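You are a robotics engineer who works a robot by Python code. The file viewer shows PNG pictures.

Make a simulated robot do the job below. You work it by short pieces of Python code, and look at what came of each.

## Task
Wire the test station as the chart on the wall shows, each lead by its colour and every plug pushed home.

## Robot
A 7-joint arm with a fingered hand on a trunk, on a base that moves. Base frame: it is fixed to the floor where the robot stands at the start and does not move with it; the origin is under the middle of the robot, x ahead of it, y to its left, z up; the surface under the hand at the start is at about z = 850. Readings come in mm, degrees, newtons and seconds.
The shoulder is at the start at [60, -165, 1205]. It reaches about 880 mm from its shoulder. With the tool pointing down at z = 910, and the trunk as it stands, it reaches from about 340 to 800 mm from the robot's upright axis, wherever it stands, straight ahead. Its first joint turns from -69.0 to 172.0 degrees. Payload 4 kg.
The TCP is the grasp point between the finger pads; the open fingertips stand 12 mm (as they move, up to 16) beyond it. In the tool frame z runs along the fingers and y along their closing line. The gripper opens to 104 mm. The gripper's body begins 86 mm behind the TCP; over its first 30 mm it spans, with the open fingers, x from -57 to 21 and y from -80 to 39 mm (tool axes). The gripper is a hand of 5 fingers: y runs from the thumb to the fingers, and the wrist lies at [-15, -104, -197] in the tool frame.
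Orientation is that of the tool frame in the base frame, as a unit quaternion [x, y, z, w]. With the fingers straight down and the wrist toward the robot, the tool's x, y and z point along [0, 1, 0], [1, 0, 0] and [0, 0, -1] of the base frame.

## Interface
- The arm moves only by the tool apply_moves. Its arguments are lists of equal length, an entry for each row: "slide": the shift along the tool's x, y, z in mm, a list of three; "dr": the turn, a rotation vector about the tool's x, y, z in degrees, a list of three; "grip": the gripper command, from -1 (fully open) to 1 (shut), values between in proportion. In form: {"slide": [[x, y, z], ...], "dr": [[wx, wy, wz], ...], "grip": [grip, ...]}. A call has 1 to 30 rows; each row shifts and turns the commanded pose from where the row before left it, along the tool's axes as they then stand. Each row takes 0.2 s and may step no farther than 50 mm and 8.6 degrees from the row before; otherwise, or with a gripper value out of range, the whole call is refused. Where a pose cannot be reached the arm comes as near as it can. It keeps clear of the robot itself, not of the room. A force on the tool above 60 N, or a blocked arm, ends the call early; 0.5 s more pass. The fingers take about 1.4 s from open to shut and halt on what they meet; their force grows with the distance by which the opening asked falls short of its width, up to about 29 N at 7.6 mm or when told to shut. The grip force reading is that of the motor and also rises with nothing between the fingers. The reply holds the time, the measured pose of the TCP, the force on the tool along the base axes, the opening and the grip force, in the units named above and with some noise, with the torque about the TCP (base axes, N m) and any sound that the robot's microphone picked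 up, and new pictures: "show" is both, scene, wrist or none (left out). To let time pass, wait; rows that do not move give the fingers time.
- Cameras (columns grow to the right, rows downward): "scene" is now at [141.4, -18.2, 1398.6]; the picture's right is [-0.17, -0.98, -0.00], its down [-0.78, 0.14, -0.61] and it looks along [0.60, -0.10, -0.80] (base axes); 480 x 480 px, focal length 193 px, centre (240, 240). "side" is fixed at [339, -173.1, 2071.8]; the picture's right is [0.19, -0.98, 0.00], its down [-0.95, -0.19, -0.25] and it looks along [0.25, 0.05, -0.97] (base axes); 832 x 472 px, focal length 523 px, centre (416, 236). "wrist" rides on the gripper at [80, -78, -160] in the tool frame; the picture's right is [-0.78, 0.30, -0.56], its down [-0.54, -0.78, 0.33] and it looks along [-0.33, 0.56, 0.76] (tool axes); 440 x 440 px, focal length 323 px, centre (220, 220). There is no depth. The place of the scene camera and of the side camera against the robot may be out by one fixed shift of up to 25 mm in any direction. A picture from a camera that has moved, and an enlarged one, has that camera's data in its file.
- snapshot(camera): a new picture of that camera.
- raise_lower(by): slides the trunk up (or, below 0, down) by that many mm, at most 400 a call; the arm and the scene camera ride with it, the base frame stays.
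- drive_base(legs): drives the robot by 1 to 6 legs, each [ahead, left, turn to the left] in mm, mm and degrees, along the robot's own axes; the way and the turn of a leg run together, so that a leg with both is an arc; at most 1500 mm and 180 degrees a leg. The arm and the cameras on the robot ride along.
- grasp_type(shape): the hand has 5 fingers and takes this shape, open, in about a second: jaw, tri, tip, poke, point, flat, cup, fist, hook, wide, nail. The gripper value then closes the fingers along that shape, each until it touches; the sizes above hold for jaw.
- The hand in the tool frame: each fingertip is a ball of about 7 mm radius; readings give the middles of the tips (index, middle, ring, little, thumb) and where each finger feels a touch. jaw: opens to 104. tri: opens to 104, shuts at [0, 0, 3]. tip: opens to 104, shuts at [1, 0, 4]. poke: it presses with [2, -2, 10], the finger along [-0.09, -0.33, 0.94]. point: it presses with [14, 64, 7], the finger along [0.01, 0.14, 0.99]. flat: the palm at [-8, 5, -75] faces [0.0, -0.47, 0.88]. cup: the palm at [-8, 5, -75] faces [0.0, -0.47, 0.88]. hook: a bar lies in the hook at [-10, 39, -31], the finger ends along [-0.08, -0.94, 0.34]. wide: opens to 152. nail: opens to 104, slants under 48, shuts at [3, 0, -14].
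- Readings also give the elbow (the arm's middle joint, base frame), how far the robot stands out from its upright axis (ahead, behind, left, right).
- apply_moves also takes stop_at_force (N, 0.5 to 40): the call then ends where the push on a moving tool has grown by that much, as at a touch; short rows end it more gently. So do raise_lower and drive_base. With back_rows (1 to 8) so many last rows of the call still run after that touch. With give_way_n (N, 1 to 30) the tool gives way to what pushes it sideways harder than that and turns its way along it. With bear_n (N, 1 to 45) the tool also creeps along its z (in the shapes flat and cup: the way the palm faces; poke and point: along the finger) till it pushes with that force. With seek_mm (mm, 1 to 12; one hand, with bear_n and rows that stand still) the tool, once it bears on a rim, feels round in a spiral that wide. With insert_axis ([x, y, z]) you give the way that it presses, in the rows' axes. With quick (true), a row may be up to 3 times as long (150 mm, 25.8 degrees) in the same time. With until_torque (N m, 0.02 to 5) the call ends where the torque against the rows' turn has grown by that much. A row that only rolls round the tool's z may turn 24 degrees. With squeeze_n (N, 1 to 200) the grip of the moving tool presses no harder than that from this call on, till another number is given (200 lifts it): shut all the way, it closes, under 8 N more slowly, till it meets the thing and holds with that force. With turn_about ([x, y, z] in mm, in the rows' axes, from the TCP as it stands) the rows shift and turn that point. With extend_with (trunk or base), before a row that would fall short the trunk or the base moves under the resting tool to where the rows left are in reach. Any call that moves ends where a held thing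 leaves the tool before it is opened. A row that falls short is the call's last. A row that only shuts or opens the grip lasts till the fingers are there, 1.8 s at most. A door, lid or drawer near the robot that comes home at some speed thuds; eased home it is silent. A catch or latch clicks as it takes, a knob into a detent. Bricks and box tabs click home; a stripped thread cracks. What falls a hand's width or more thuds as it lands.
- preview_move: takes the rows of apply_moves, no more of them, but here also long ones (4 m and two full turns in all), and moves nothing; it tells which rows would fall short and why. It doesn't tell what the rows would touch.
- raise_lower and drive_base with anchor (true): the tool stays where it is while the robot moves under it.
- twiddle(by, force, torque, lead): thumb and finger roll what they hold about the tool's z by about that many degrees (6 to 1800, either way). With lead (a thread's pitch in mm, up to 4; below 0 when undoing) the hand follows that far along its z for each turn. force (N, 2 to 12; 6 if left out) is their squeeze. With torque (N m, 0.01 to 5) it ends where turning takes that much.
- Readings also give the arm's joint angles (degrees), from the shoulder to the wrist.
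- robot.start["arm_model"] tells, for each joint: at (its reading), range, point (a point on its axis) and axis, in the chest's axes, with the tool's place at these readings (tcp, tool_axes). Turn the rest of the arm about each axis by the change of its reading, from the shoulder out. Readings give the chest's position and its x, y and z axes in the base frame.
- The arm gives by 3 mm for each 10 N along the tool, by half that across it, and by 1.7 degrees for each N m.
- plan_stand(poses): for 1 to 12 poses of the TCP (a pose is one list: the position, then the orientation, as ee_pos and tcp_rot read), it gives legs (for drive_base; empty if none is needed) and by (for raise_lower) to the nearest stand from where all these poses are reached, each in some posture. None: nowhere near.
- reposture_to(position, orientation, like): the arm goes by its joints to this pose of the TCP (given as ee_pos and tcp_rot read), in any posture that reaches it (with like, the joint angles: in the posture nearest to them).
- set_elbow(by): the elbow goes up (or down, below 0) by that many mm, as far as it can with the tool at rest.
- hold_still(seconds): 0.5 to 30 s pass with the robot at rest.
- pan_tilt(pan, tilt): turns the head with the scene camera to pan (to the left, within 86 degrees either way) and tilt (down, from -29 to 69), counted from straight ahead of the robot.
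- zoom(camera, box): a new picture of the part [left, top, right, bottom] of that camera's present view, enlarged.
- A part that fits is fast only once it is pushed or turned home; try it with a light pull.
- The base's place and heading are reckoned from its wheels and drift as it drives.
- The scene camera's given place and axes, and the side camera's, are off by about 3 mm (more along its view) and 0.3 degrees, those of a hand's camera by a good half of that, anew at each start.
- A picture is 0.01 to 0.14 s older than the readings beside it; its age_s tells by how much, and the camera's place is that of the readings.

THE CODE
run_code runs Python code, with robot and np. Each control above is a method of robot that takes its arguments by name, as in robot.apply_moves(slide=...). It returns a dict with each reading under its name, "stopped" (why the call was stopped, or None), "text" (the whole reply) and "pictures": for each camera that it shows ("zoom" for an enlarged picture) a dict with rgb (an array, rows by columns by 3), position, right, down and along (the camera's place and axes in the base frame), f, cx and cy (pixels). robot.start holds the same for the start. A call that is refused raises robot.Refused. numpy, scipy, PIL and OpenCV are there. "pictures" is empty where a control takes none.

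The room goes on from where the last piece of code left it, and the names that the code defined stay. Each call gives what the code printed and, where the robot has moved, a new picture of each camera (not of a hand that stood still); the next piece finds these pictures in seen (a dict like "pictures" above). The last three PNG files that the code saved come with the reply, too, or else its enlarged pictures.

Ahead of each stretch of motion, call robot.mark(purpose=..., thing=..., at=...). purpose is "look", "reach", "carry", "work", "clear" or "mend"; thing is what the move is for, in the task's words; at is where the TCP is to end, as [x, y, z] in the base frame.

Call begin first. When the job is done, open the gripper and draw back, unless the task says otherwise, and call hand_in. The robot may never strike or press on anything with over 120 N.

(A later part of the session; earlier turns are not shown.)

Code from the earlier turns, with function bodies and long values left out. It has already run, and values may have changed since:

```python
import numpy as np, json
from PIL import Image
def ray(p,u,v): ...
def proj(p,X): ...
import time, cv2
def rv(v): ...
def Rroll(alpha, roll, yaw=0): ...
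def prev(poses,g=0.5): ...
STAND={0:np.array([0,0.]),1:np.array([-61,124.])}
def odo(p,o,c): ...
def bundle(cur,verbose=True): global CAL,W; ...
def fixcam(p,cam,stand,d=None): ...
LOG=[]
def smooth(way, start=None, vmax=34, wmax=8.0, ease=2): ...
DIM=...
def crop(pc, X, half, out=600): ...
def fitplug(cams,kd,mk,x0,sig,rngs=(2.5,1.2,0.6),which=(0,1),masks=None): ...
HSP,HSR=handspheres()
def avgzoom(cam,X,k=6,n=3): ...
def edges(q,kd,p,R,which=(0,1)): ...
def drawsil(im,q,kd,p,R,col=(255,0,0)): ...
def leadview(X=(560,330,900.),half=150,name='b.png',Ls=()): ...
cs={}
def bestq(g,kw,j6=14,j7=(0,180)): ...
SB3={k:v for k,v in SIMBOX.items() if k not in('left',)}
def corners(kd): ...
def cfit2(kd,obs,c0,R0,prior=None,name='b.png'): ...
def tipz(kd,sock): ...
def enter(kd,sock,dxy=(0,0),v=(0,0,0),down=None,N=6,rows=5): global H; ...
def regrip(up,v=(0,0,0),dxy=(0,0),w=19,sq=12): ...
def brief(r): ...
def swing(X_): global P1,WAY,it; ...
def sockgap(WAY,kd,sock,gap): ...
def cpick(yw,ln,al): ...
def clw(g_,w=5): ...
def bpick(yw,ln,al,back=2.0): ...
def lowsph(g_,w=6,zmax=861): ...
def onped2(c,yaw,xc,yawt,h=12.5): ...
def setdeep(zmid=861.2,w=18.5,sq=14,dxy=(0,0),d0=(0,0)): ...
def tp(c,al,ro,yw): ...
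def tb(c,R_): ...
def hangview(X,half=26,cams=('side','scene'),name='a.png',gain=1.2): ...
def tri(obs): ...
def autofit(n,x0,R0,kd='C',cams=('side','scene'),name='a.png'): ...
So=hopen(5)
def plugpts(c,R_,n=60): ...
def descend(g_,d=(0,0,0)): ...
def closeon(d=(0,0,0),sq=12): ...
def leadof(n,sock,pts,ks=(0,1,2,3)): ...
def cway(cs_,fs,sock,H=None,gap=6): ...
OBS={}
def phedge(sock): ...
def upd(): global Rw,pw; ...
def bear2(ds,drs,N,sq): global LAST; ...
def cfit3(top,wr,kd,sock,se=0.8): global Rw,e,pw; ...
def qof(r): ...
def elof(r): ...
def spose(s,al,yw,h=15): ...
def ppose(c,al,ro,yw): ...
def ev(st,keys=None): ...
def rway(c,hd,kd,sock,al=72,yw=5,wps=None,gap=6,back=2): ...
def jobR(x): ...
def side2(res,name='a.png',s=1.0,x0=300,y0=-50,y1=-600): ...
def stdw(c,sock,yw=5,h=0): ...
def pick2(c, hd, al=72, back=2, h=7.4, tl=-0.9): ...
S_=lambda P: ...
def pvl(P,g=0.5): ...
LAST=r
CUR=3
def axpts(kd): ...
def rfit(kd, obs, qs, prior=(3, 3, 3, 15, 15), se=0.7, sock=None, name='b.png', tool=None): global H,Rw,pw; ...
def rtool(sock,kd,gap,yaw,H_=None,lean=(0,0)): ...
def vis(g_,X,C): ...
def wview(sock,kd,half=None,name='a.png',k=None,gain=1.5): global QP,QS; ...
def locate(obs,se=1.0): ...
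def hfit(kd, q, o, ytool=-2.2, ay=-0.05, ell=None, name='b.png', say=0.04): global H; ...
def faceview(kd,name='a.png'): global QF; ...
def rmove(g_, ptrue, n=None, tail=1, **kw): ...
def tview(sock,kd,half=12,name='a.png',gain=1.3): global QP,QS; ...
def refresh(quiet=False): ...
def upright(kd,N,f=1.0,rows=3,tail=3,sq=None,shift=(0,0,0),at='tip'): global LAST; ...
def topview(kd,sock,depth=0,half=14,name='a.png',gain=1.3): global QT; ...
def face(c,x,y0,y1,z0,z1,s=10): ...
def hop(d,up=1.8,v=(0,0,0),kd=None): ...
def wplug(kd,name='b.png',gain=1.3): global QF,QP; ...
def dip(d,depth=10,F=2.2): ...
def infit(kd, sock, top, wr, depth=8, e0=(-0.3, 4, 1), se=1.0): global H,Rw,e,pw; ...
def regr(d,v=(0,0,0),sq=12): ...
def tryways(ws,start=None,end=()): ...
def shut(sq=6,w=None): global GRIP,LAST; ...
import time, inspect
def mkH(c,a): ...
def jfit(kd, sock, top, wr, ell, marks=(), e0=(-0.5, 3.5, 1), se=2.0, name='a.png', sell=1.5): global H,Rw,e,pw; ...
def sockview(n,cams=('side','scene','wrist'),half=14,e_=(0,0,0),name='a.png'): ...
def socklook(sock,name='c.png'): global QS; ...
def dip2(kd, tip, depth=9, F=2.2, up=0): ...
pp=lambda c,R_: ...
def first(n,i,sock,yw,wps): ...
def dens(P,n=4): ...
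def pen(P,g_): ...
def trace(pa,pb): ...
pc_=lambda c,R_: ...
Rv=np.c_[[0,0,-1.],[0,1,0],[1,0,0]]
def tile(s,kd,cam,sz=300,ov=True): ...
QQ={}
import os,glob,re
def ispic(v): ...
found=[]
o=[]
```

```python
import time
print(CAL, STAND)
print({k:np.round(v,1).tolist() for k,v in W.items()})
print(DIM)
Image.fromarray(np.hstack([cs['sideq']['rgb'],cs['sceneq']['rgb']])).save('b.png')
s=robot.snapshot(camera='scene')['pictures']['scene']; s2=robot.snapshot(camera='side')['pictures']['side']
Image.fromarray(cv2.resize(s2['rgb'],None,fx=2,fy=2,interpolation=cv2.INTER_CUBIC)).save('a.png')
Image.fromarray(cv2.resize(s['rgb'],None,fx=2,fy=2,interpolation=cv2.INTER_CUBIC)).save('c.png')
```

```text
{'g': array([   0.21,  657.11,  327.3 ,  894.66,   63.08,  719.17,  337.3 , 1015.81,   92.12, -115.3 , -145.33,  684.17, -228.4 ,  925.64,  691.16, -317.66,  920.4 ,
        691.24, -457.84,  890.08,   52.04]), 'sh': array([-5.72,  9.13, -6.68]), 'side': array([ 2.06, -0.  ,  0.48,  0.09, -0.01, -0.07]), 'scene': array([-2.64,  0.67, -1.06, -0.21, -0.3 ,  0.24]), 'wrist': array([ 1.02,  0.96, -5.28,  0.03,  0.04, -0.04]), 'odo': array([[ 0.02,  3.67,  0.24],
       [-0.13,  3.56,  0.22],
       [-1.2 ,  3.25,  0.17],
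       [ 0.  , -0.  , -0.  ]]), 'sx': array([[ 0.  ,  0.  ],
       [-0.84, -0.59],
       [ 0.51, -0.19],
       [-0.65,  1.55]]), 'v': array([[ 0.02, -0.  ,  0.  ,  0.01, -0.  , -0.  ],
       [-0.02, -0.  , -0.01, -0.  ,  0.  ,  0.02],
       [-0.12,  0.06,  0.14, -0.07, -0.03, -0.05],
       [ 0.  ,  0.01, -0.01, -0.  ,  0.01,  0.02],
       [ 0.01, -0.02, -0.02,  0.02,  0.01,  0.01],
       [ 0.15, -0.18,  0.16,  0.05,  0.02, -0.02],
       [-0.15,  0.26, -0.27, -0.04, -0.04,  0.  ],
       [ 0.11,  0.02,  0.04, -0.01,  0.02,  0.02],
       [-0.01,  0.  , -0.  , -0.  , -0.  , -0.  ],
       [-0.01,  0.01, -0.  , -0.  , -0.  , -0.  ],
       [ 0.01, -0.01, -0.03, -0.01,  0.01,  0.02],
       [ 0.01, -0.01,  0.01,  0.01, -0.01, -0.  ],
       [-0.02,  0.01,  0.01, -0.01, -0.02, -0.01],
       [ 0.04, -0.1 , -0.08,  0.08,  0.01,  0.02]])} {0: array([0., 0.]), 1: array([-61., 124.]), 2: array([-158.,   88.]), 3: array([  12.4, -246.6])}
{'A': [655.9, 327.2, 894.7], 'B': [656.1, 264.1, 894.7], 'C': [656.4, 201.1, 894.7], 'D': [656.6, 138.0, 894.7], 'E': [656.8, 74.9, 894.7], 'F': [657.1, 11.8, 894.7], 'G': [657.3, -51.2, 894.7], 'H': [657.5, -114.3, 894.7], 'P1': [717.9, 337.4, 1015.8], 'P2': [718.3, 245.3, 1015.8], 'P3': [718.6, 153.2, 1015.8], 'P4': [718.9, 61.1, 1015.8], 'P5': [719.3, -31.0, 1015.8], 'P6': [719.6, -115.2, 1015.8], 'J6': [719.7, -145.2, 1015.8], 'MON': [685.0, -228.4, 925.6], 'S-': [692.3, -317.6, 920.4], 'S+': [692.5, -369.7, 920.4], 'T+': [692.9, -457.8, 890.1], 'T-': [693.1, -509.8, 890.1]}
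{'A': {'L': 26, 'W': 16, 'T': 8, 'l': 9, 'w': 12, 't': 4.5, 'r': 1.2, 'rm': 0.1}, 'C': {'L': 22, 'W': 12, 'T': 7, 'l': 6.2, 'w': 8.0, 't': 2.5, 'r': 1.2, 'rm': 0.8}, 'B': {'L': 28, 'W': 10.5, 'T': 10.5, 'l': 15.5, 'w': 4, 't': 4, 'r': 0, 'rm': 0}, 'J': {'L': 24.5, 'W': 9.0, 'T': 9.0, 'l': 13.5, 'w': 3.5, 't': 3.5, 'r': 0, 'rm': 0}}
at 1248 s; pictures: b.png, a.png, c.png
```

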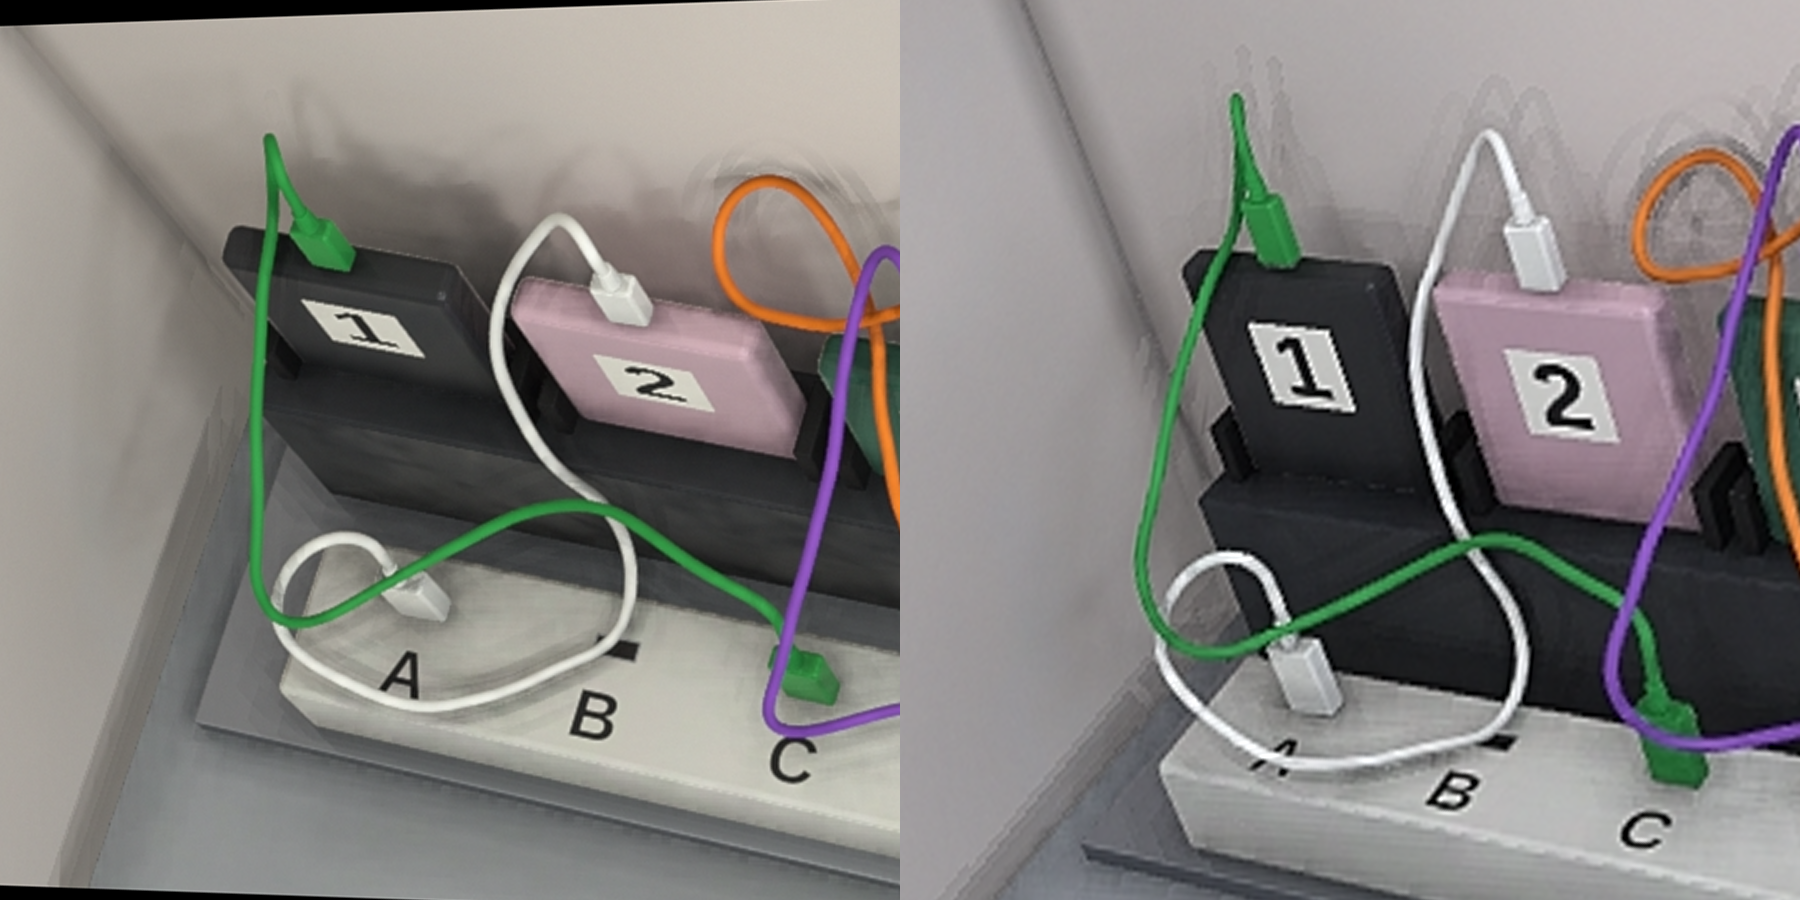

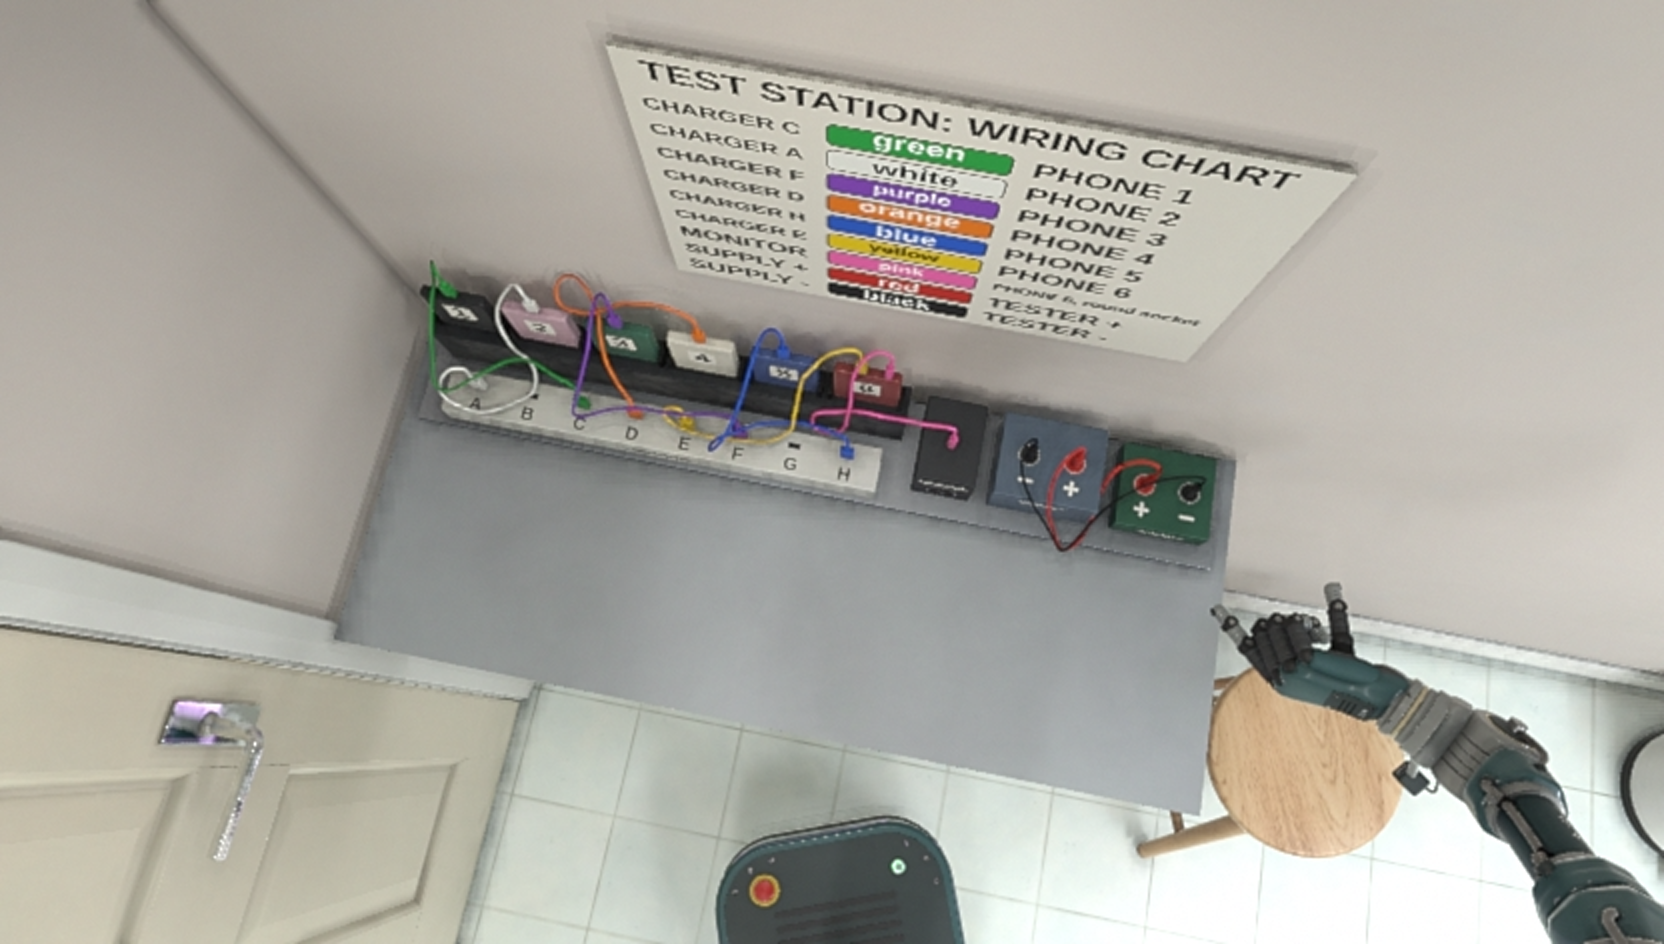

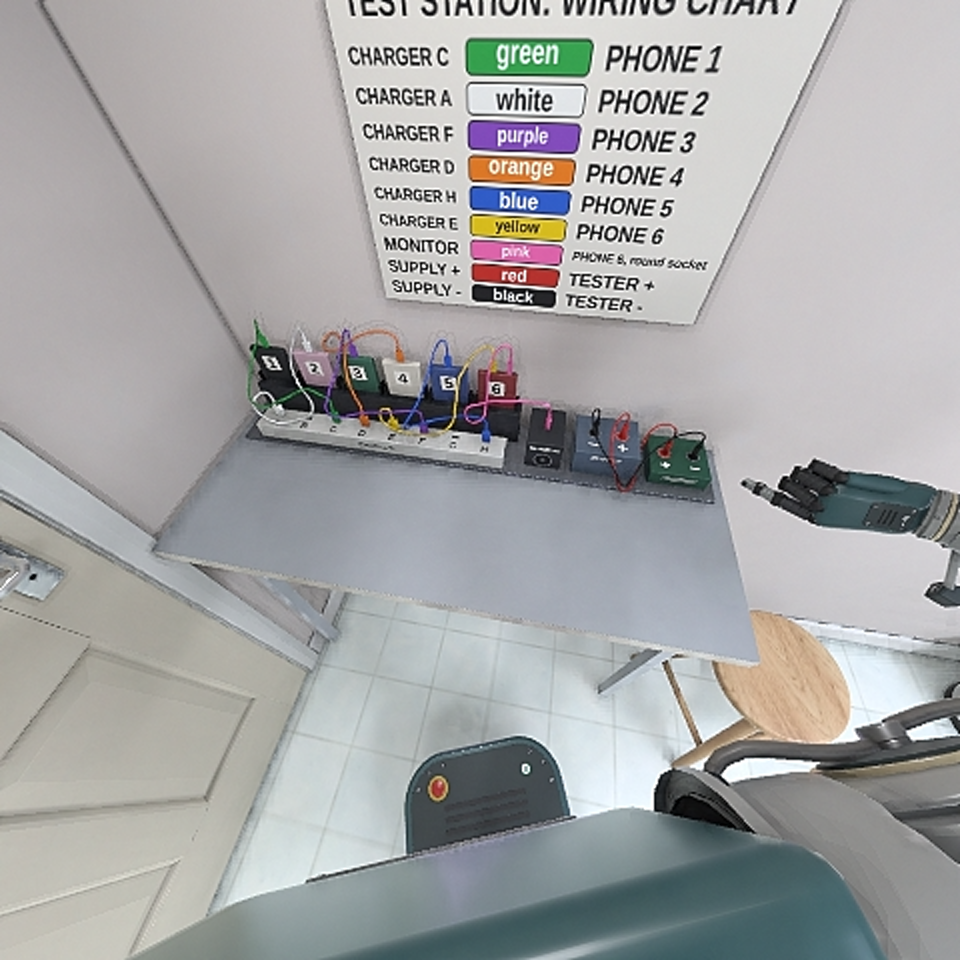

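```python
def trace2(pa,pb,z1=1130):
    qa,qb=cs['sideq'],cs['sceneq']; B_=dens(np.c_[np.array(pb,float),np.zeros(len(pb))],12)[:,:2]; out=[]
    for i_,(u,v) in enumerate(pa):
        o,d=ray(qa,u,v); zs=np.arange(852,z1,0.5); X=o+np.outer((zs-o[2])/d[2],d); uv=proj(qb,X); D0=np.linalg.norm(uv[:,None]-B_[None],axis=2); D=D0+np.abs(np.arange(len(B_))-i_*12)[None]*0.3; a,b=np.unravel_index(D.argmin(),D.shape); out.append(np.r_[X[a],D0[a,b],b/12])
    return np.array(out)
g=trace2([(303,220),(284,180),(270,137),(273,190),(267,270),(260,370),(257,480),(258,570),(272,615),(300,623),(350,608)],[(358,195),(346,150),(336,97),(341,170),(330,235),(295,320),(265,420),(243,540),(248,600),(280,648),(320,655)])
w_=trace2([(605,272),(585,238),(558,218),(525,245),(500,300),(500,370),(530,440),(580,490)],[(622,205),(610,165),(590,133),(565,170),(535,250),(515,350),(528,450),(560,525)])
print(g.round(1)); print(w_.round(1))
print(SB3); print(list(OBS)); print(So.shape, HSR if np.isscalar(HSR) else np.round(HSR,0))
print(np.round(So).astype(int).tolist())
print(LAST['text'])
```

```text
[[ 719.5  339.9 1039.     6.1    0. ]
 [ 726.1  344.3 1050.     5.     1. ]
 [ 734.6  348.4 1059.     0.4    2.2]
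 [ 730.   356.3 1030.5    0.3    3.4]
 [ 710.6  356.3 1017.     0.6    4.4]
 [ 684.1  353.4 1006.     0.8    5.3]
 [ 655.8  349.8  991.5    1.9    6.2]
 [ 638.3  355.2  959.5    0.5    7.5]
 [ 625.7  345.9  960.     2.9    8. ]
 [ 630.7  346.   939.     0.3    8.9]
 [ 641.4  336.7  928.5   12.4   10. ]]
[[ 713.2  240.1 1058.     0.7    0.8]
 [ 721.3  248.  1059.5    0.5    1.5]
 [ 727.4  259.3 1055.     0.9    2.4]
 [ 725.7  274.7 1034.5    0.8    3.5]
 [ 718.1  288.2 1007.5    1.1    4.5]
 [ 716.8  305.1  951.     2.1    6. ]
 [ 690.2  280.3  972.5    0.3    6.1]
 [ 647.3  222.8 1071.     0.2    4.2]]
{'table': (array([ 338. , -574.4,  800. ]), array([758. , 439.6, 850.2])), 'wall': (array([  758. , -1994.4,     0. ]), array([ 900. ,  905.6, 2500. ])), 'charger': (array([ 619.26, -154.69,  850.  ]), array([674.26, 365.24, 894.79])), 'rack': (array([ 697.36, -182.4 ,  850.  ]), array([753. , 386.6, 936. ])), 'board': (array([ 614. , -556.4,  850. ]), array([750. , 405.6, 855.5])), 'ph1': (array([713.4 , 299.24, 900.  ]), array([ 725.4 ,  373.24, 1016.  ])), 'ph2': (array([713.4 , 207.04, 900.  ]), array([ 725.4 ,  281.04, 1016.  ])), 'ph3': (array([713.4 , 114.83, 900.  ]), array([ 725.4 ,  188.83, 1016.  ])), 'ph4': (array([713.4 ,  22.63, 900.  ]), array([ 725.4 ,   96.63, 1016.  ])), 'ph5': (array([713.4 , -69.58, 900.  ]), array([ 725.4 ,    4.42, 1016.  ])), 'ph6': (array([ 713.4 , -153.79,  900.  ]), array([ 725.4 ,  -79.79, 1016.  ])), 'mon': (array([ 642.26, -260.89,  850.  ]), array([ 737.74, -193.15,  925.8 ])), 'sup': (array([ 642.1 , -402.74,  850.  ]), array([ 738.34, -284.52,  920.6 ])), 'tes': (array([ 645.01, -538.28,  850.  ]), array([ 738.59, -429.82,  890.6 ]))}
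['pink', 'blk', 'red']
(54, 3) [ 7.  8.  8.  8.  9. 10. 10. 10. 10.  8.  8. 10. 10. 11. 12. 14. 17. 20.  8.  9. 10.  8.  9. 10.  8.  9. 10. 10. 10. 10. 10. 10. 10. 10. 10. 10. 18. 20. 22.
 18. 20. 22. 18. 20. 22. 30. 34. 38. 58. 18.  7.  7.  7.  7.]
[[3, 18, -13], [3, 27, -14], [3, 36, -16], [3, 36, -16], [3, 42, -27], [3, 47, -38], [3, 47, -38], [4, 34, -56], [4, 22, -75], [3, -19, -14], [2, -32, -16], [2, -44, -18], [2, -44, -18], [3, -44, -34], [4, -45, -50], [4, -45, -50], [5, -38, -70], [6, -32, -90], [-9, 3, -30], [-10, 18, -29], [-12, 32, -28], [-26, 0, -38], [-28, 12, -36], [-31, 23, -34], [-40, -5, -52], [-44, 4, -49], [-47, 12, -46], [-12, 32, -28], [-12, 30, -50], [-13, 28, -72], [-31, 23, -34], [-31, 22, -55], [-31, 22, -76], [-47, 12, -46], [-48, 13, -63], [-48, 14, -80], [0, 15, -82], [-2, -5, -98], [-4, -25, -115], [-20, 15, -82], [-19, -5, -98], [-18, -25, -115], [-40, 15, -82], [-36, -5, -98], [-32, -25, -115], [-15, -35, -110], [-15, -54, -132], [-15, -72, -153], [-15, -104, -197], [86, -88, -174], [20, -88, -174], [37, -88, -174], [53, -88, -174], [70, -88, -174]]
clock: 967.3
ee_pos: [560.6, -575.3, 1008.7]
tcp_rot: [-0.16, 0.814, 0.106, 0.548]
ft_force: [-0.3, -0.6, -0.6]
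mean force: [0.01, 0.13, -0.01]
ft_torque: [0.04, -0.02, 0.01]
gripper_width: 97.7
finger_force: 0.0
shape: nail
fingertips: [[0.4, 58.1, 1.9], [-8.3, -4.4, -47.7], [-25.3, -6.7, -54.3], [-35.9, -8.7, -61.9], [0.2, -60.8, 0.9]]
joint angles: [-1.5, 108.6, -61.0, 89.4, 41.7, 65.6, -41.6]
elbow: [253.2, -679.8, 1360.3]
joints allow a turn about the tool's z of: [190.0, -260.0]
trunk travel left (down, up): [-765.0, 145.0]
robot x, y, heading: [14.9, -250.8, 20.7]
stands out: [410.0, 240.0, 240.0, 673.0]
chest position: [15.6, -253.0, 1270.5]
chest axes: [[0.9347, 0.3554, -0.0008], [-0.3554, 0.9347, 0.0045], [0.0024, -0.004, 1.0]]
head pan, tilt: [-10.0, 52.6]
at 1248 s; pictures: none, as the robot has not moved
```

```python
c=np.array([719.5,336.5,1029.])
for base in [(-61,124,20.3),(-40,90,20.7),(-20,50,20.7),(0,0,20.7),(15,-50,20.7),(15,-100,30)]:
  for dz in (65,0,-60,-120,-167):
    o=[]
    for al,yw in ((13,4),(13,15),(22,10),(22,22)):
        R=Rroll(al,-90,yw)
        a=bestq(pp(c,R),dict(base=base,dz=dz),j6=14,j7=(-180,180)); b=bestq(pp(c-R[:,2]*100+[0,0,0],R),dict(base=base,dz=dz),j6=14,j7=(-180,180))
        o.append((round(float(a[0])),round(float(b[0])),a[1]))
    print(base,dz,o)
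```

```text
(-61, 124, 20.3) 65 [(19, 1, [41, 3, -14, 64, -145, 27, 75]), (45, 28, [53, 22, -48, 60, -101, 15, 66]), (39, 17, [59, 24, -57, 62, -125, 19, 105]), (51, 53, [73, 28, -86, 54, -34, 14, 35])]
(-61, 124, 20.3) 0 [(13, 0, [46, 8, -21, 70, -151, 32, 92]), (50, 25, [62, 28, -59, 67, -114, 15, 92]), (38, 20, [68, 28, -66, 67, -126, 22, 118]), (53, 54, [81, 30, -90, 60, -48, 15, 55])]
(-61, 124, 20.3) -60 [(13, 2, [56, 18, -36, 73, -151, 34, 111]), (47, 26, [71, 31, -65, 70, -117, 18, 104]), (42, 25, [81, 31, -80, 69, -122, 22, 127]), (55, 53, [87, 32, -90, 62, -59, 18, 69])]
(-61, 124, 20.3) -120 [(17, 8, [71, 26, -56, 74, -147, 34, 129]), (51, 29, [84, 33, -79, 71, -113, 16, 114]), (48, 33, [87, 31, -79, 69, -115, 26, 124]), (55, 54, [93, 32, -90, 62, -62, 22, 76])]
(-61, 124, 20.3) -167 [(23, 14, [85, 30, -72, 74, -141, 31, 140]), (56, 34, [95, 33, -90, 70, -105, 15, 116]), (53, 37, [90, 30, -76, 67, -111, 32, 119]), (54, 57, [97, 31, -90, 61, -62, 26, 79])]
(-40, 90, 20.7) 65 [(9, -7, [40, 1, -16, 66, -155, 26, 85]), (42, 21, [51, 19, -47, 63, -120, 15, 82]), (27, 10, [53, 17, -44, 64, -137, 26, 104]), (48, 40, [67, 25, -74, 58, -72, 15, 64])]
(-40, 90, 20.7) 0 [(5, -6, [44, 1, -16, 72, -159, 35, 90]), (36, 18, [54, 19, -43, 69, -128, 24, 92]), (27, 13, [64, 23, -58, 69, -137, 27, 121]), (51, 42, [77, 28, -83, 63, -76, 14, 79])]
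(-40, 90, 20.7) -60 [(6, -4, [55, 14, -35, 75, -158, 37, 115]), (34, 18, [63, 24, -51, 72, -130, 26, 104]), (32, 20, [77, 27, -73, 71, -132, 27, 133]), (53, 47, [87, 30, -90, 65, -75, 15, 86])]
(-40, 90, 20.7) -120 [(11, 4, [71, 23, -57, 76, -153, 36, 136]), (38, 22, [76, 28, -66, 73, -126, 25, 117]), (39, 27, [85, 28, -76, 71, -125, 30, 131]), (53, 52, [93, 30, -90, 65, -76, 20, 90])]
(-40, 90, 20.7) -167 [(17, 11, [87, 27, -76, 75, -147, 34, 148]), (44, 27, [91, 30, -82, 72, -120, 20, 127]), (44, 32, [90, 27, -76, 70, -119, 33, 128]), (52, 54, [97, 29, -90, 64, -74, 24, 91])]
(-20, 50, 20.7) 65 [(-1, -15, [41, -2, -20, 65, -165, 25, 95]), (32, 13, [47, 9, -36, 63, -132, 21, 81]), (18, 3, [51, 11, -42, 63, -146, 28, 108]), (43, 31, [65, 20, -69, 58, -94, 15, 81])]
(-20, 50, 20.7) 0 [(-3, -14, [45, -2, -19, 71, -167, 34, 97]), (26, 10, [50, 10, -34, 69, -138, 28, 91]), (19, 8, [63, 18, -57, 68, -145, 30, 127]), (47, 33, [76, 24, -81, 64, -97, 15, 98])]
(-20, 50, 20.7) -60 [(-1, -8, [57, 11, -41, 74, -165, 37, 124]), (25, 11, [61, 17, -47, 72, -139, 29, 108]), (25, 15, [78, 23, -74, 70, -139, 29, 141]), (48, 38, [87, 25, -90, 66, -92, 15, 104])]
(-20, 50, 20.7) -120 [(6, 1, [77, 21, -68, 75, -158, 37, 149]), (28, 16, [74, 22, -61, 73, -136, 29, 121]), (32, 22, [85, 23, -76, 70, -132, 32, 138]), (48, 44, [92, 25, -90, 66, -89, 20, 104])]
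(-20, 50, 20.7) -167 [(13, 8, [91, 23, -82, 74, -151, 35, 158]), (34, 21, [87, 25, -76, 72, -130, 26, 131]), (37, 27, [88, 22, -72, 69, -127, 37, 133]), (48, 48, [97, 25, -89, 64, -85, 24, 103])]
(0, 0, 20.7) 65 [(-13, -99, [43, -7, -24, 60, -177, 23, 107]), (23, 3, [46, 0, -29, 59, -141, 22, 79]), (9, -4, [52, 3, -40, 59, -155, 28, 111]), (37, 22, [65, 14, -69, 55, -108, 15, 93])]
(0, 0, 20.7) 0 [(-12, -12, [46, -7, -23, 66, -176, 32, 106]), (17, 2, [50, 1, -30, 65, -147, 30, 91]), (12, 3, [66, 12, -63, 64, -152, 30, 137]), (41, 25, [77, 18, -83, 61, -111, 15, 113])]
(0, 0, 20.7) -60 [(-7, -6, [71, 13, -68, 69, -171, 36, 156]), (16, 4, [60, 9, -45, 69, -148, 31, 110]), (19, 11, [82, 16, -82, 67, -145, 29, 152]), (42, 30, [87, 19, -91, 63, -106, 15, 119])]
(0, 0, 20.7) -120 [(2, 3, [87, 16, -84, 70, -162, 36, 167]), (21, 9, [75, 16, -63, 70, -143, 30, 128]), (27, 18, [86, 16, -77, 67, -137, 34, 144]), (42, 37, [92, 19, -89, 63, -100, 20, 115])]
(0, 0, 20.7) -167 [(10, 10, [91, 15, -82, 70, -154, 38, 161]), (27, 16, [87, 18, -76, 69, -137, 28, 138]), (33, 23, [90, 15, -76, 65, -131, 37, 139]), (41, 42, [98, 18, -91, 62, -92, 22, 112])]
(15, -50, 20.7) 65 [(-99, -11, [98, -23, -177, 51, -176, 34, -85]), (16, -5, [49, -7, -29, 52, -148, 19, 83]), (3, -8, [56, -3, -45, 51, -161, 25, 121]), (29, 16, [66, 6, -68, 48, -114, 15, 97])]
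(15, -50, 20.7) 0 [(-14, -6, [102, -8, -145, 58, -178, 32, -116]), (10, -5, [51, -7, -28, 59, -154, 28, 91]), (8, 1, [72, 6, -73, 57, -156, 27, 149]), (33, 19, [78, 10, -84, 54, -117, 14, 119])]
(15, -50, 20.7) -60 [(-6, 0, [99, 3, -120, 62, -170, 32, -150]), (10, -2, [63, 3, -47, 62, -154, 30, 116]), (17, 10, [83, 8, -82, 59, -147, 29, 154]), (34, 25, [87, 11, -91, 57, -111, 16, 124])]
(15, -50, 20.7) -120 [(4, 7, [103, 4, -115, 63, -160, 31, -162]), (16, 6, [79, 9, -70, 63, -148, 28, 138]), (25, 18, [86, 8, -78, 60, -139, 34, 146]), (34, 33, [92, 11, -89, 57, -104, 20, 120])]
(15, -50, 20.7) -167 [(13, 14, [114, 1, -126, 62, -151, 26, -156]), (23, 13, [91, 11, -83, 62, -141, 26, 147]), (30, 20, [91, 7, -76, 58, -133, 37, 141]), (33, 37, [98, 10, -91, 55, -96, 23, 116])]
(15, -100, 30) 65 [(-15, -7, [92, -5, -148, 48, -179, 33, -115]), (8, -12, [49, -5, -20, 50, -156, 19, 85]), (-4, -9, [58, 3, -47, 49, -168, 25, 133]), (33, 10, [66, 10, -66, 47, -124, 15, 107])]
(15, -100, 30) 0 [(-9, -2, [101, -3, -146, 55, -173, 32, -120]), (3, -10, [52, -5, -19, 57, -161, 28, 91]), (5, 1, [78, 12, -83, 55, -159, 27, 165]), (38, 14, [76, 15, -79, 53, -126, 16, 126])]
(15, -100, 30) -60 [(-2, 4, [108, -1, -145, 59, -166, 30, -127]), (4, -5, [64, 8, -47, 60, -160, 30, 124]), (14, 11, [83, 13, -82, 57, -150, 31, 158]), (39, 21, [86, 16, -87, 56, -120, 18, 131])]
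(15, -100, 30) -120 [(7, 11, [111, 3, -135, 60, -157, 29, -144]), (11, 3, [81, 15, -72, 61, -153, 29, 145]), (22, 17, [87, 13, -77, 57, -142, 35, 149]), (39, 29, [92, 16, -89, 56, -111, 21, 127])]
(15, -100, 30) -167 [(16, 17, [114, 4, -131, 59, -147, 27, -156]), (20, 10, [91, 16, -83, 61, -144, 28, 150]), (27, 18, [91, 12, -76, 56, -137, 38, 144]), (39, 34, [96, 16, -89, 54, -104, 25, 122])]
at 1248 s; pictures: none, as the robot has not moved
```

```python
B0=np.array([14.9,-250.8,0])
for base in [(-61,124),(-45,110),(-30,95)]:
  off=B0-np.r_[base,0]
  for al,yw in ((15,8),(15,12),(20,10),(12,10)):
    R=Rroll(al,-90,yw); Rp=Rroll(al+3,-90,yw+10)
    g1=pp(c,R); g0=pp(c+[-45,-12,4],R); gp=pp(c+[-130,-50,20],Rp)
    P=smooth([(gp[0]+off,gp[1]),(g0[0]+off,g0[1]),(g1[0]+off,g1[1])])+[(g1[0]+off+[0,0,-6],R)]
    idx=np.unique(np.linspace(0,len(P)-1,min(30,len(P))).round().astype(int))
    r=prev([P[i] for i in idx],0.3)
    print(base,al,yw,len(P),r['text'].replace('\n',' | ')[:420] if (al,yw)==(15,8) else r['text'].split('\n')[0][:120], bestq(g1,dict(base=(*base,20.7),dz=65),j7=(-180,180))[:2])
print(r.keys())
```

```text
(-61, 124) 15 8 23 every row is in reach | fingertips at the last pose, as now bent (base frame): [[804.0, 20.0, 1024.0], [767.0, -48.0, 1044.0], [765.0, -51.0, 1062.0], [761.0, -54.0, 1075.0], [819.0, -97.0, 1024.0]] (np.float64(29.098686980161233), [45, 12, -25, 64, -135, 25, 80])
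(-61, 124) 15 12 23 every row is in reach (np.float64(44.794819652584295), [53, 22, -48, 62, -119, 16, 86])
(-61, 124) 20 10 23 every row is in reach (np.float64(37.04934631784212), [54, 22, -48, 62, -127, 21, 98])
(-61, 124) 12 10 23 every row is in reach (np.float64(37.757253257598336), [46, 16, -33, 63, -126, 19, 78])
(-45, 110) 15 8 23 every row is in reach | fingertips at the last pose, as now bent (base frame): [[788.0, 34.0, 1024.0], [751.0, -34.0, 1044.0], [749.0, -37.0, 1062.0], [745.0, -40.0, 1075.0], [803.0, -83.0, 1024.0]] (np.float64(22.919548556172657), [42, 8, -21, 67, -141, 28, 81])
(-45, 110) 15 12 23 every row is in reach (np.float64(35.61930884363625), [46, 16, -34, 65, -128, 23, 82])
(-45, 110) 20 10 23 every row is in reach (np.float64(29.256204399011665), [50, 18, -40, 66, -135, 25, 98])
(-45, 110) 12 10 23 every row is in reach (np.float64(30.577051854646555), [41, 8, -21, 66, -133, 25, 71])
(-30, 95) 15 8 23 every row is in reach | fingertips at the last pose, as now bent (base frame): [[773.0, 49.0, 1024.0], [736.0, -19.0, 1044.0], [734.0, -22.0, 1062.0], [730.0, -25.0, 1075.0], [788.0, -68.0, 1024.0]] (np.float64(17.87680513801024), [39, 2, -15, 69, -146, 31, 78])
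(-30, 95) 15 12 23 every row is in reach (np.float64(28.94640398129195), [43, 11, -27, 68, -135, 27, 81])
(-30, 95) 20 10 23 every row is in reach (np.float64(23.20557974117304), [47, 14, -35, 68, -141, 28, 98])
(-30, 95) 12 10 23 every row is in reach (np.float64(24.937902251344184), [39, 3, -15, 68, -139, 28, 69])
dict_keys(['stopped', 'text', 'every row is in reach', 'fingertips at the last pose, as now bent (base frame)', 'pictures'])
at 1255 s; pictures: scene, wrist, side
```

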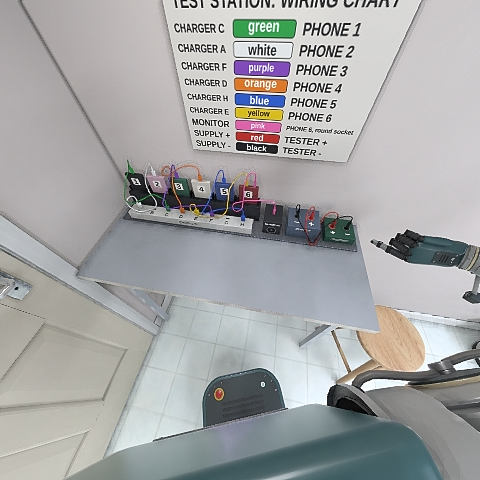

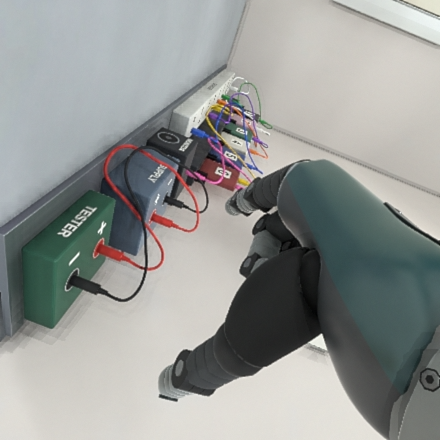

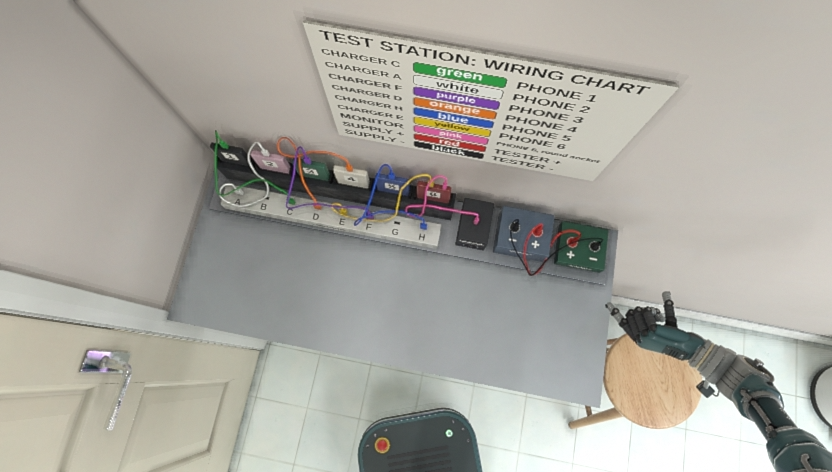

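```python
tgt=np.array([-55,115.]); d=tgt-B0[:2]; h=np.radians(20.7)
leg=[float(d@[np.cos(h),np.sin(h)]),float(d@[-np.sin(h),np.cos(h)]),0.0]; print(leg)
robot.mark(purpose='reach',thing='green plug in Phone 1 (stands slightly proud)',at=[733,338,1025])
r=robot.drive_base(legs=[leg]); LAST=r; LOG.append(r); print(r['text'])
```

```text
[63.913560099444524, 366.8933180577356, 0.0]
clock: 1259.1
ee_pos: [486.3, -205.2, 1010.3]
tcp_rot: [-0.157, 0.815, 0.104, 0.549]
ft_force: [0.1, -0.4, -0.9]
ft_torque: [-0.01, 0.02, -0.01]
gripper_width: 97.7
finger_force: 0.1
shape: nail
fingertips: [[1.5, 58.3, 1.8], [-8.3, -4.4, -47.7], [-25.3, -6.7, -54.3], [-35.9, -8.7, -61.9], [0.2, -60.8, 0.9]]
joint angles: [-1.5, 108.7, -61.0, 89.5, 41.8, 65.6, -41.7]
elbow: [179.8, -311.4, 1365.3]
trunk travel left (down, up): [-765.0, 145.0]
robot x, y, heading: [-61.3, 123.8, 20.2]
stands out: [410.0, 240.0, 240.0, 673.0]
chest position: [-56.1, 120.6, 1270.2]
chest axes: [[0.937, 0.3494, -0.0009], [-0.3494, 0.937, 0.0041], [0.0022, -0.0035, 1.0]]
head pan, tilt: [-10.0, 52.6]
at 1260 s; pictures: scene, wrist, side
```

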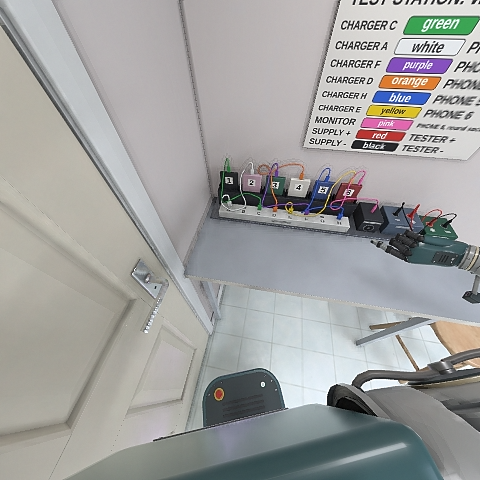

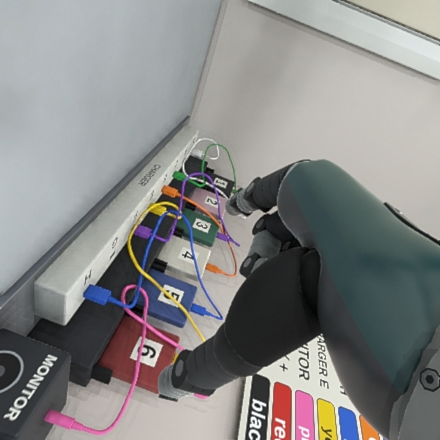

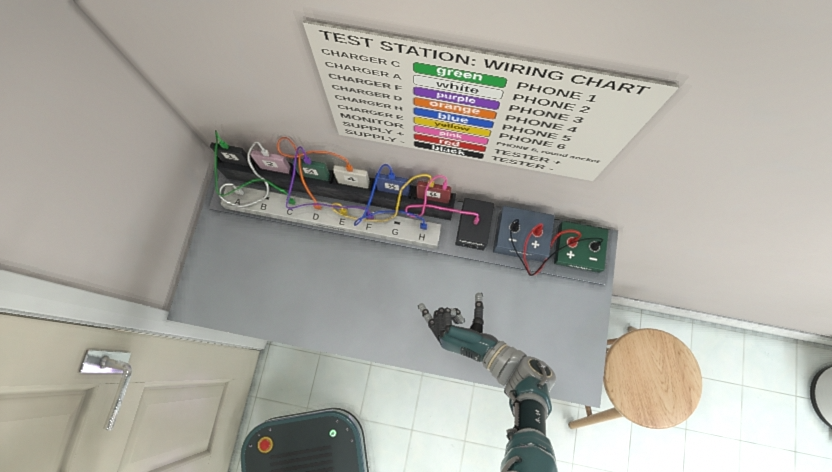

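```python
CUR=1
old3=dict(cs)
X=np.array([690,310,1010.])
q1=crop(fixcam(avgzoom('scene',X,6,2),'scene',CUR),X,110,900)
q2=crop(fixcam(avgzoom('wrist',X,5,2),'wrist',CUR),X,110,900)
Image.fromarray(np.hstack([q1['rgb'],q2['rgb']])).save('b.png')
X2=np.array([718,290,1025.])
z=fixcam(avgzoom('scene',X2,6,4),'scene',CUR)
T=[]
for s in ('P1','P2','P3'):
    cc=W[s]+[0,0,11.1]; q=crop(z,cc,20,600); im=cv2.convertScaleAbs(q['rgb'],alpha=1.3)
    E=edges(q,'C',cc,Rv); Xs=np.array([a[0] for a in E])@Rv.T+cc; Xs=Xs[Xs[:,2]>W[s][2]-0.1][::3]
    for u in proj(q,Xs): cv2.circle(im,tuple(map(int,u)),1,(0,255,255),-1)
    T.append(im)
Image.fromarray(np.hstack(T)).save('a.png')
```

```text
at 1272 s; pictures: b.png, a.png
```

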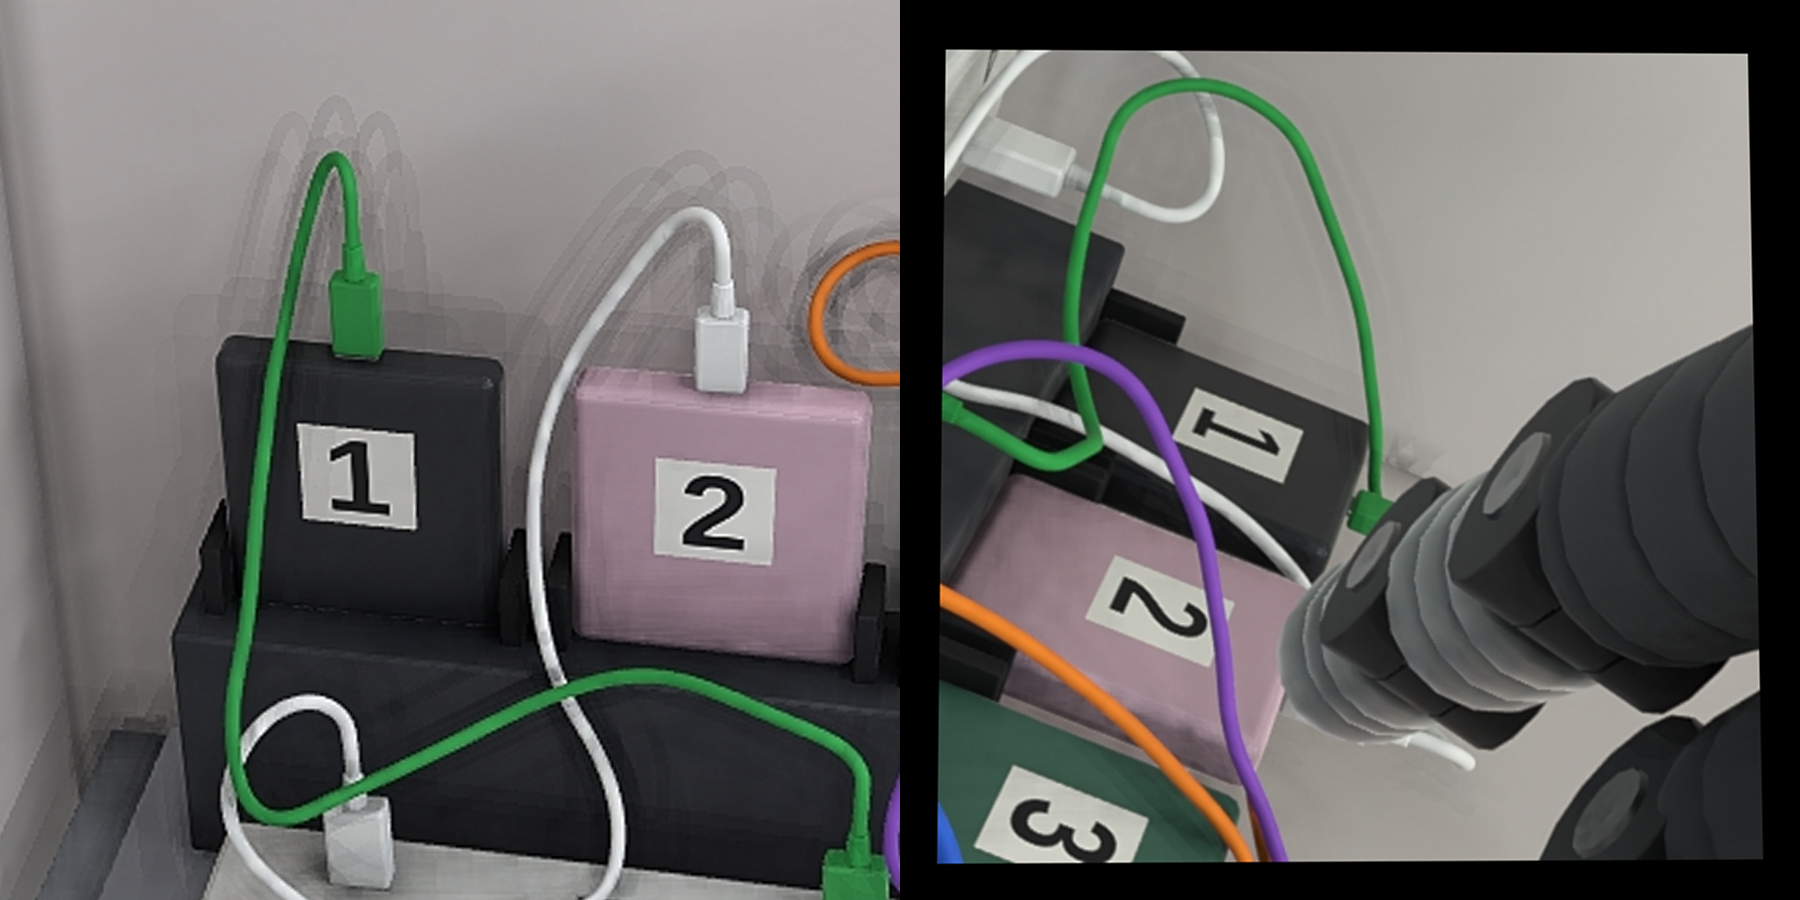

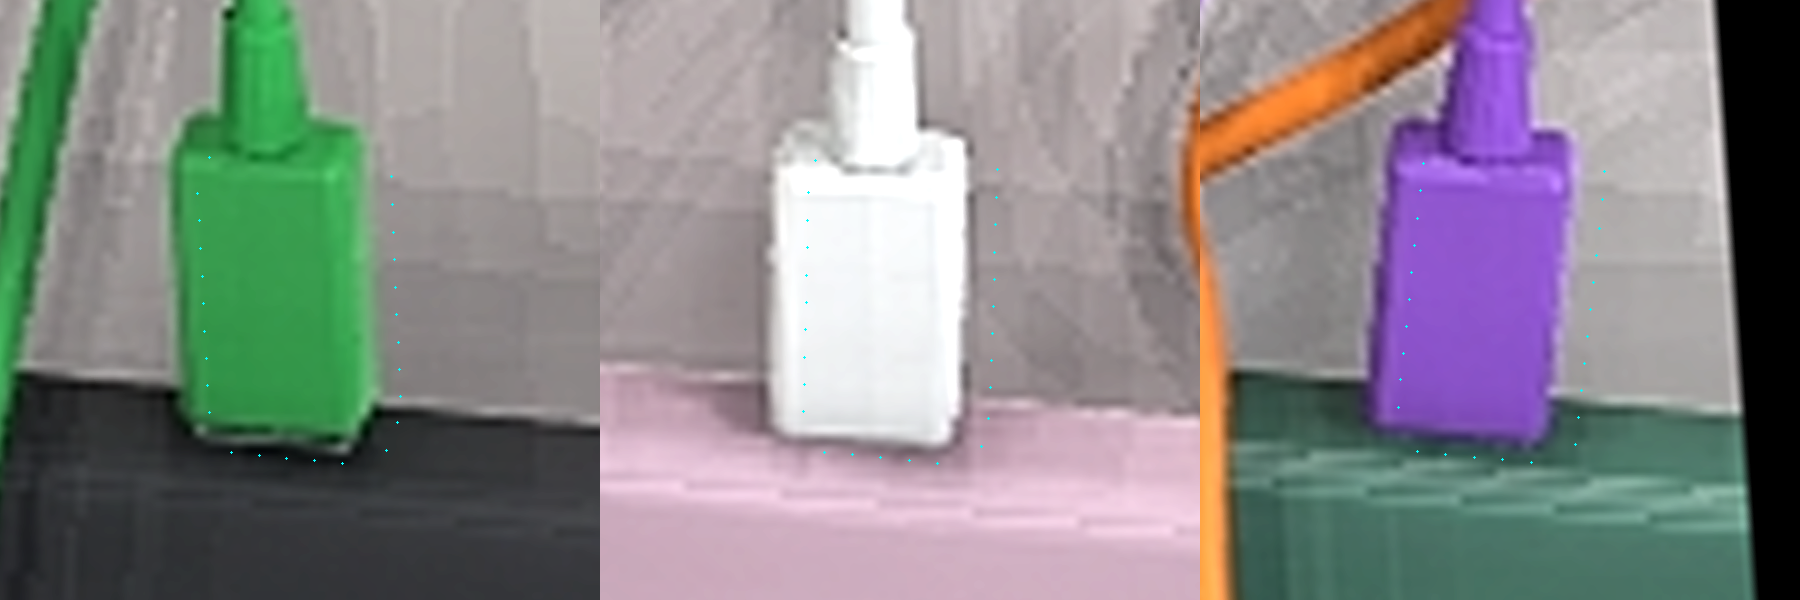

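```python
def tri2(qa,pa,qb,pb,lo=300,hi=1400):
    B_=dens(np.c_[np.array(pb,float),np.zeros(len(pb))],25)[:,:2]; out=[]
    for (u,v) in pa:
        o,d=ray(qa,u,v); d=d/np.linalg.norm(d); X=o+np.outer(np.arange(lo,hi,0.5),d); X=X[(X[:,2]>860)&(X[:,0]<760)&(X[:,0]>560)]; uv=proj(qb,X); D=np.linalg.norm(uv[:,None]-B_[None],axis=2); a,b=np.unravel_index(D.argmin(),D.shape); out.append(np.r_[X[a],D[a,b],b/25])
    return np.array(out)
gs=[(335,157),(320,175),(308,215),(290,300),(270,400),(255,520),(240,650),(232,740),(245,795)]
gside=[(270,137),(273,190),(267,270),(260,370),(257,480),(258,570),(272,615),(300,623)]
gwr=[(475,490),(472,380),(450,270),(400,145),(360,100),(300,85),(230,105)]
print(tri2(q1,gs,old3['sideq'],gside).round(1))
print(tri2(q2,gwr,q1,gs).round(1))
ws=[(722,240),(697,214),(665,230),(620,290),(575,355),(545,430),(533,520),(540,610),(560,690)]
print(tri2(q1,ws,old3['sideq'],[(605,272),(585,238),(558,218),(525,245),(500,300),(500,370),(530,440),(580,490)]).round(1))
print(tri2(q1,ws,old3['sceneq'],[(622,205),(610,165),(590,133),(565,170),(535,250),(515,350),(528,450),(560,525)]).round(1))
print(tri2(q1,gs,old3['sceneq'],[(336,97),(341,170),(330,235),(295,320),(265,420),(243,540),(248,600),(280,648)]).round(1))
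```

```text
[[ 732.6  346.6 1064.7    3.5    0. ]
 [ 735.8  351.5 1057.3    7.3    0. ]
 [ 740.8  356.7 1042.2    0.3    0. ]
 [ 732.5  360.5 1021.4    0.2    1. ]
 [ 711.4  361.3 1004.5    0.6    2.1]
 [ 680.   357.9  990.     0.7    3.3]
 [ 650.7  355.1  972.2    0.4    4.4]
 [ 635.8  354.2  956.1    0.3    5.3]
 [ 629.5  350.   944.5    0.4    6.3]]
[[ 724.   359.2 1021.1    1.1    3.2]
 [ 693.3  357.2 1009.3    2.     4.2]
 [ 665.4  354.5  993.6    1.6    5.2]
 [ 638.   352.8  970.6    1.     6.4]
 [ 630.5  352.   957.4    0.2    7.2]
 [ 632.4  351.3  942.3    1.     8. ]
 [ 646.4  356.1  927.1    5.7    8. ]]
[[ 721.7  248.6 1057.1    0.5    1. ]
 [ 724.1  255.1 1062.3    0.3    1.9]
 [ 691.4  258.1 1077.1    0.3    4.1]
 [ 724.4  273.8 1038.6    2.6    3. ]
 [ 735.3  287.  1010.8    7.4    3. ]
 [ 750.4  297.8  975.9    0.4    2.8]
 [ 706.5  292.8  978.9    0.2    5. ]
 [ 699.5  289.9  955.8    1.     5.8]
 [ 695.8  284.2  933.2    0.8    6.6]]
[[ 708.2  246.9 1065.4    0.5    2.6]
 [ 729.2  255.8 1059.2    0.2    2. ]
 [ 743.4  265.6 1045.2    0.5    1.6]
 [ 727.3  274.2 1036.7    1.2    3.4]
 [ 724.2  285.  1018.3    0.1    4.1]
 [ 717.4  291.5  999.4    1.2    4.7]
 [ 708.9  293.3  977.1    1.     5.5]
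 [ 702.9  290.6  953.     1.4    6.4]
 [ 693.1  283.7  935.4   23.     7. ]]
[[ 735.1  347.2 1063.2    0.8    0. ]
 [ 738.7  352.3 1055.5    0.5    0.2]
 [ 738.7  356.1 1043.5    1.1    0.6]
 [ 729.3  359.5 1023.5    0.2    1.7]
 [ 703.5  358.9 1010.1    0.8    2.8]
 [ 672.7  355.6  995.6    0.8    3.8]
 [ 647.4  354.1  975.     0.3    4.8]
 [ 635.8  354.2  956.1    0.5    5.8]
 [ 634.5  351.7  939.9    0.1    6.6]]
at 1272 s; pictures: none, as the robot has not moved
```

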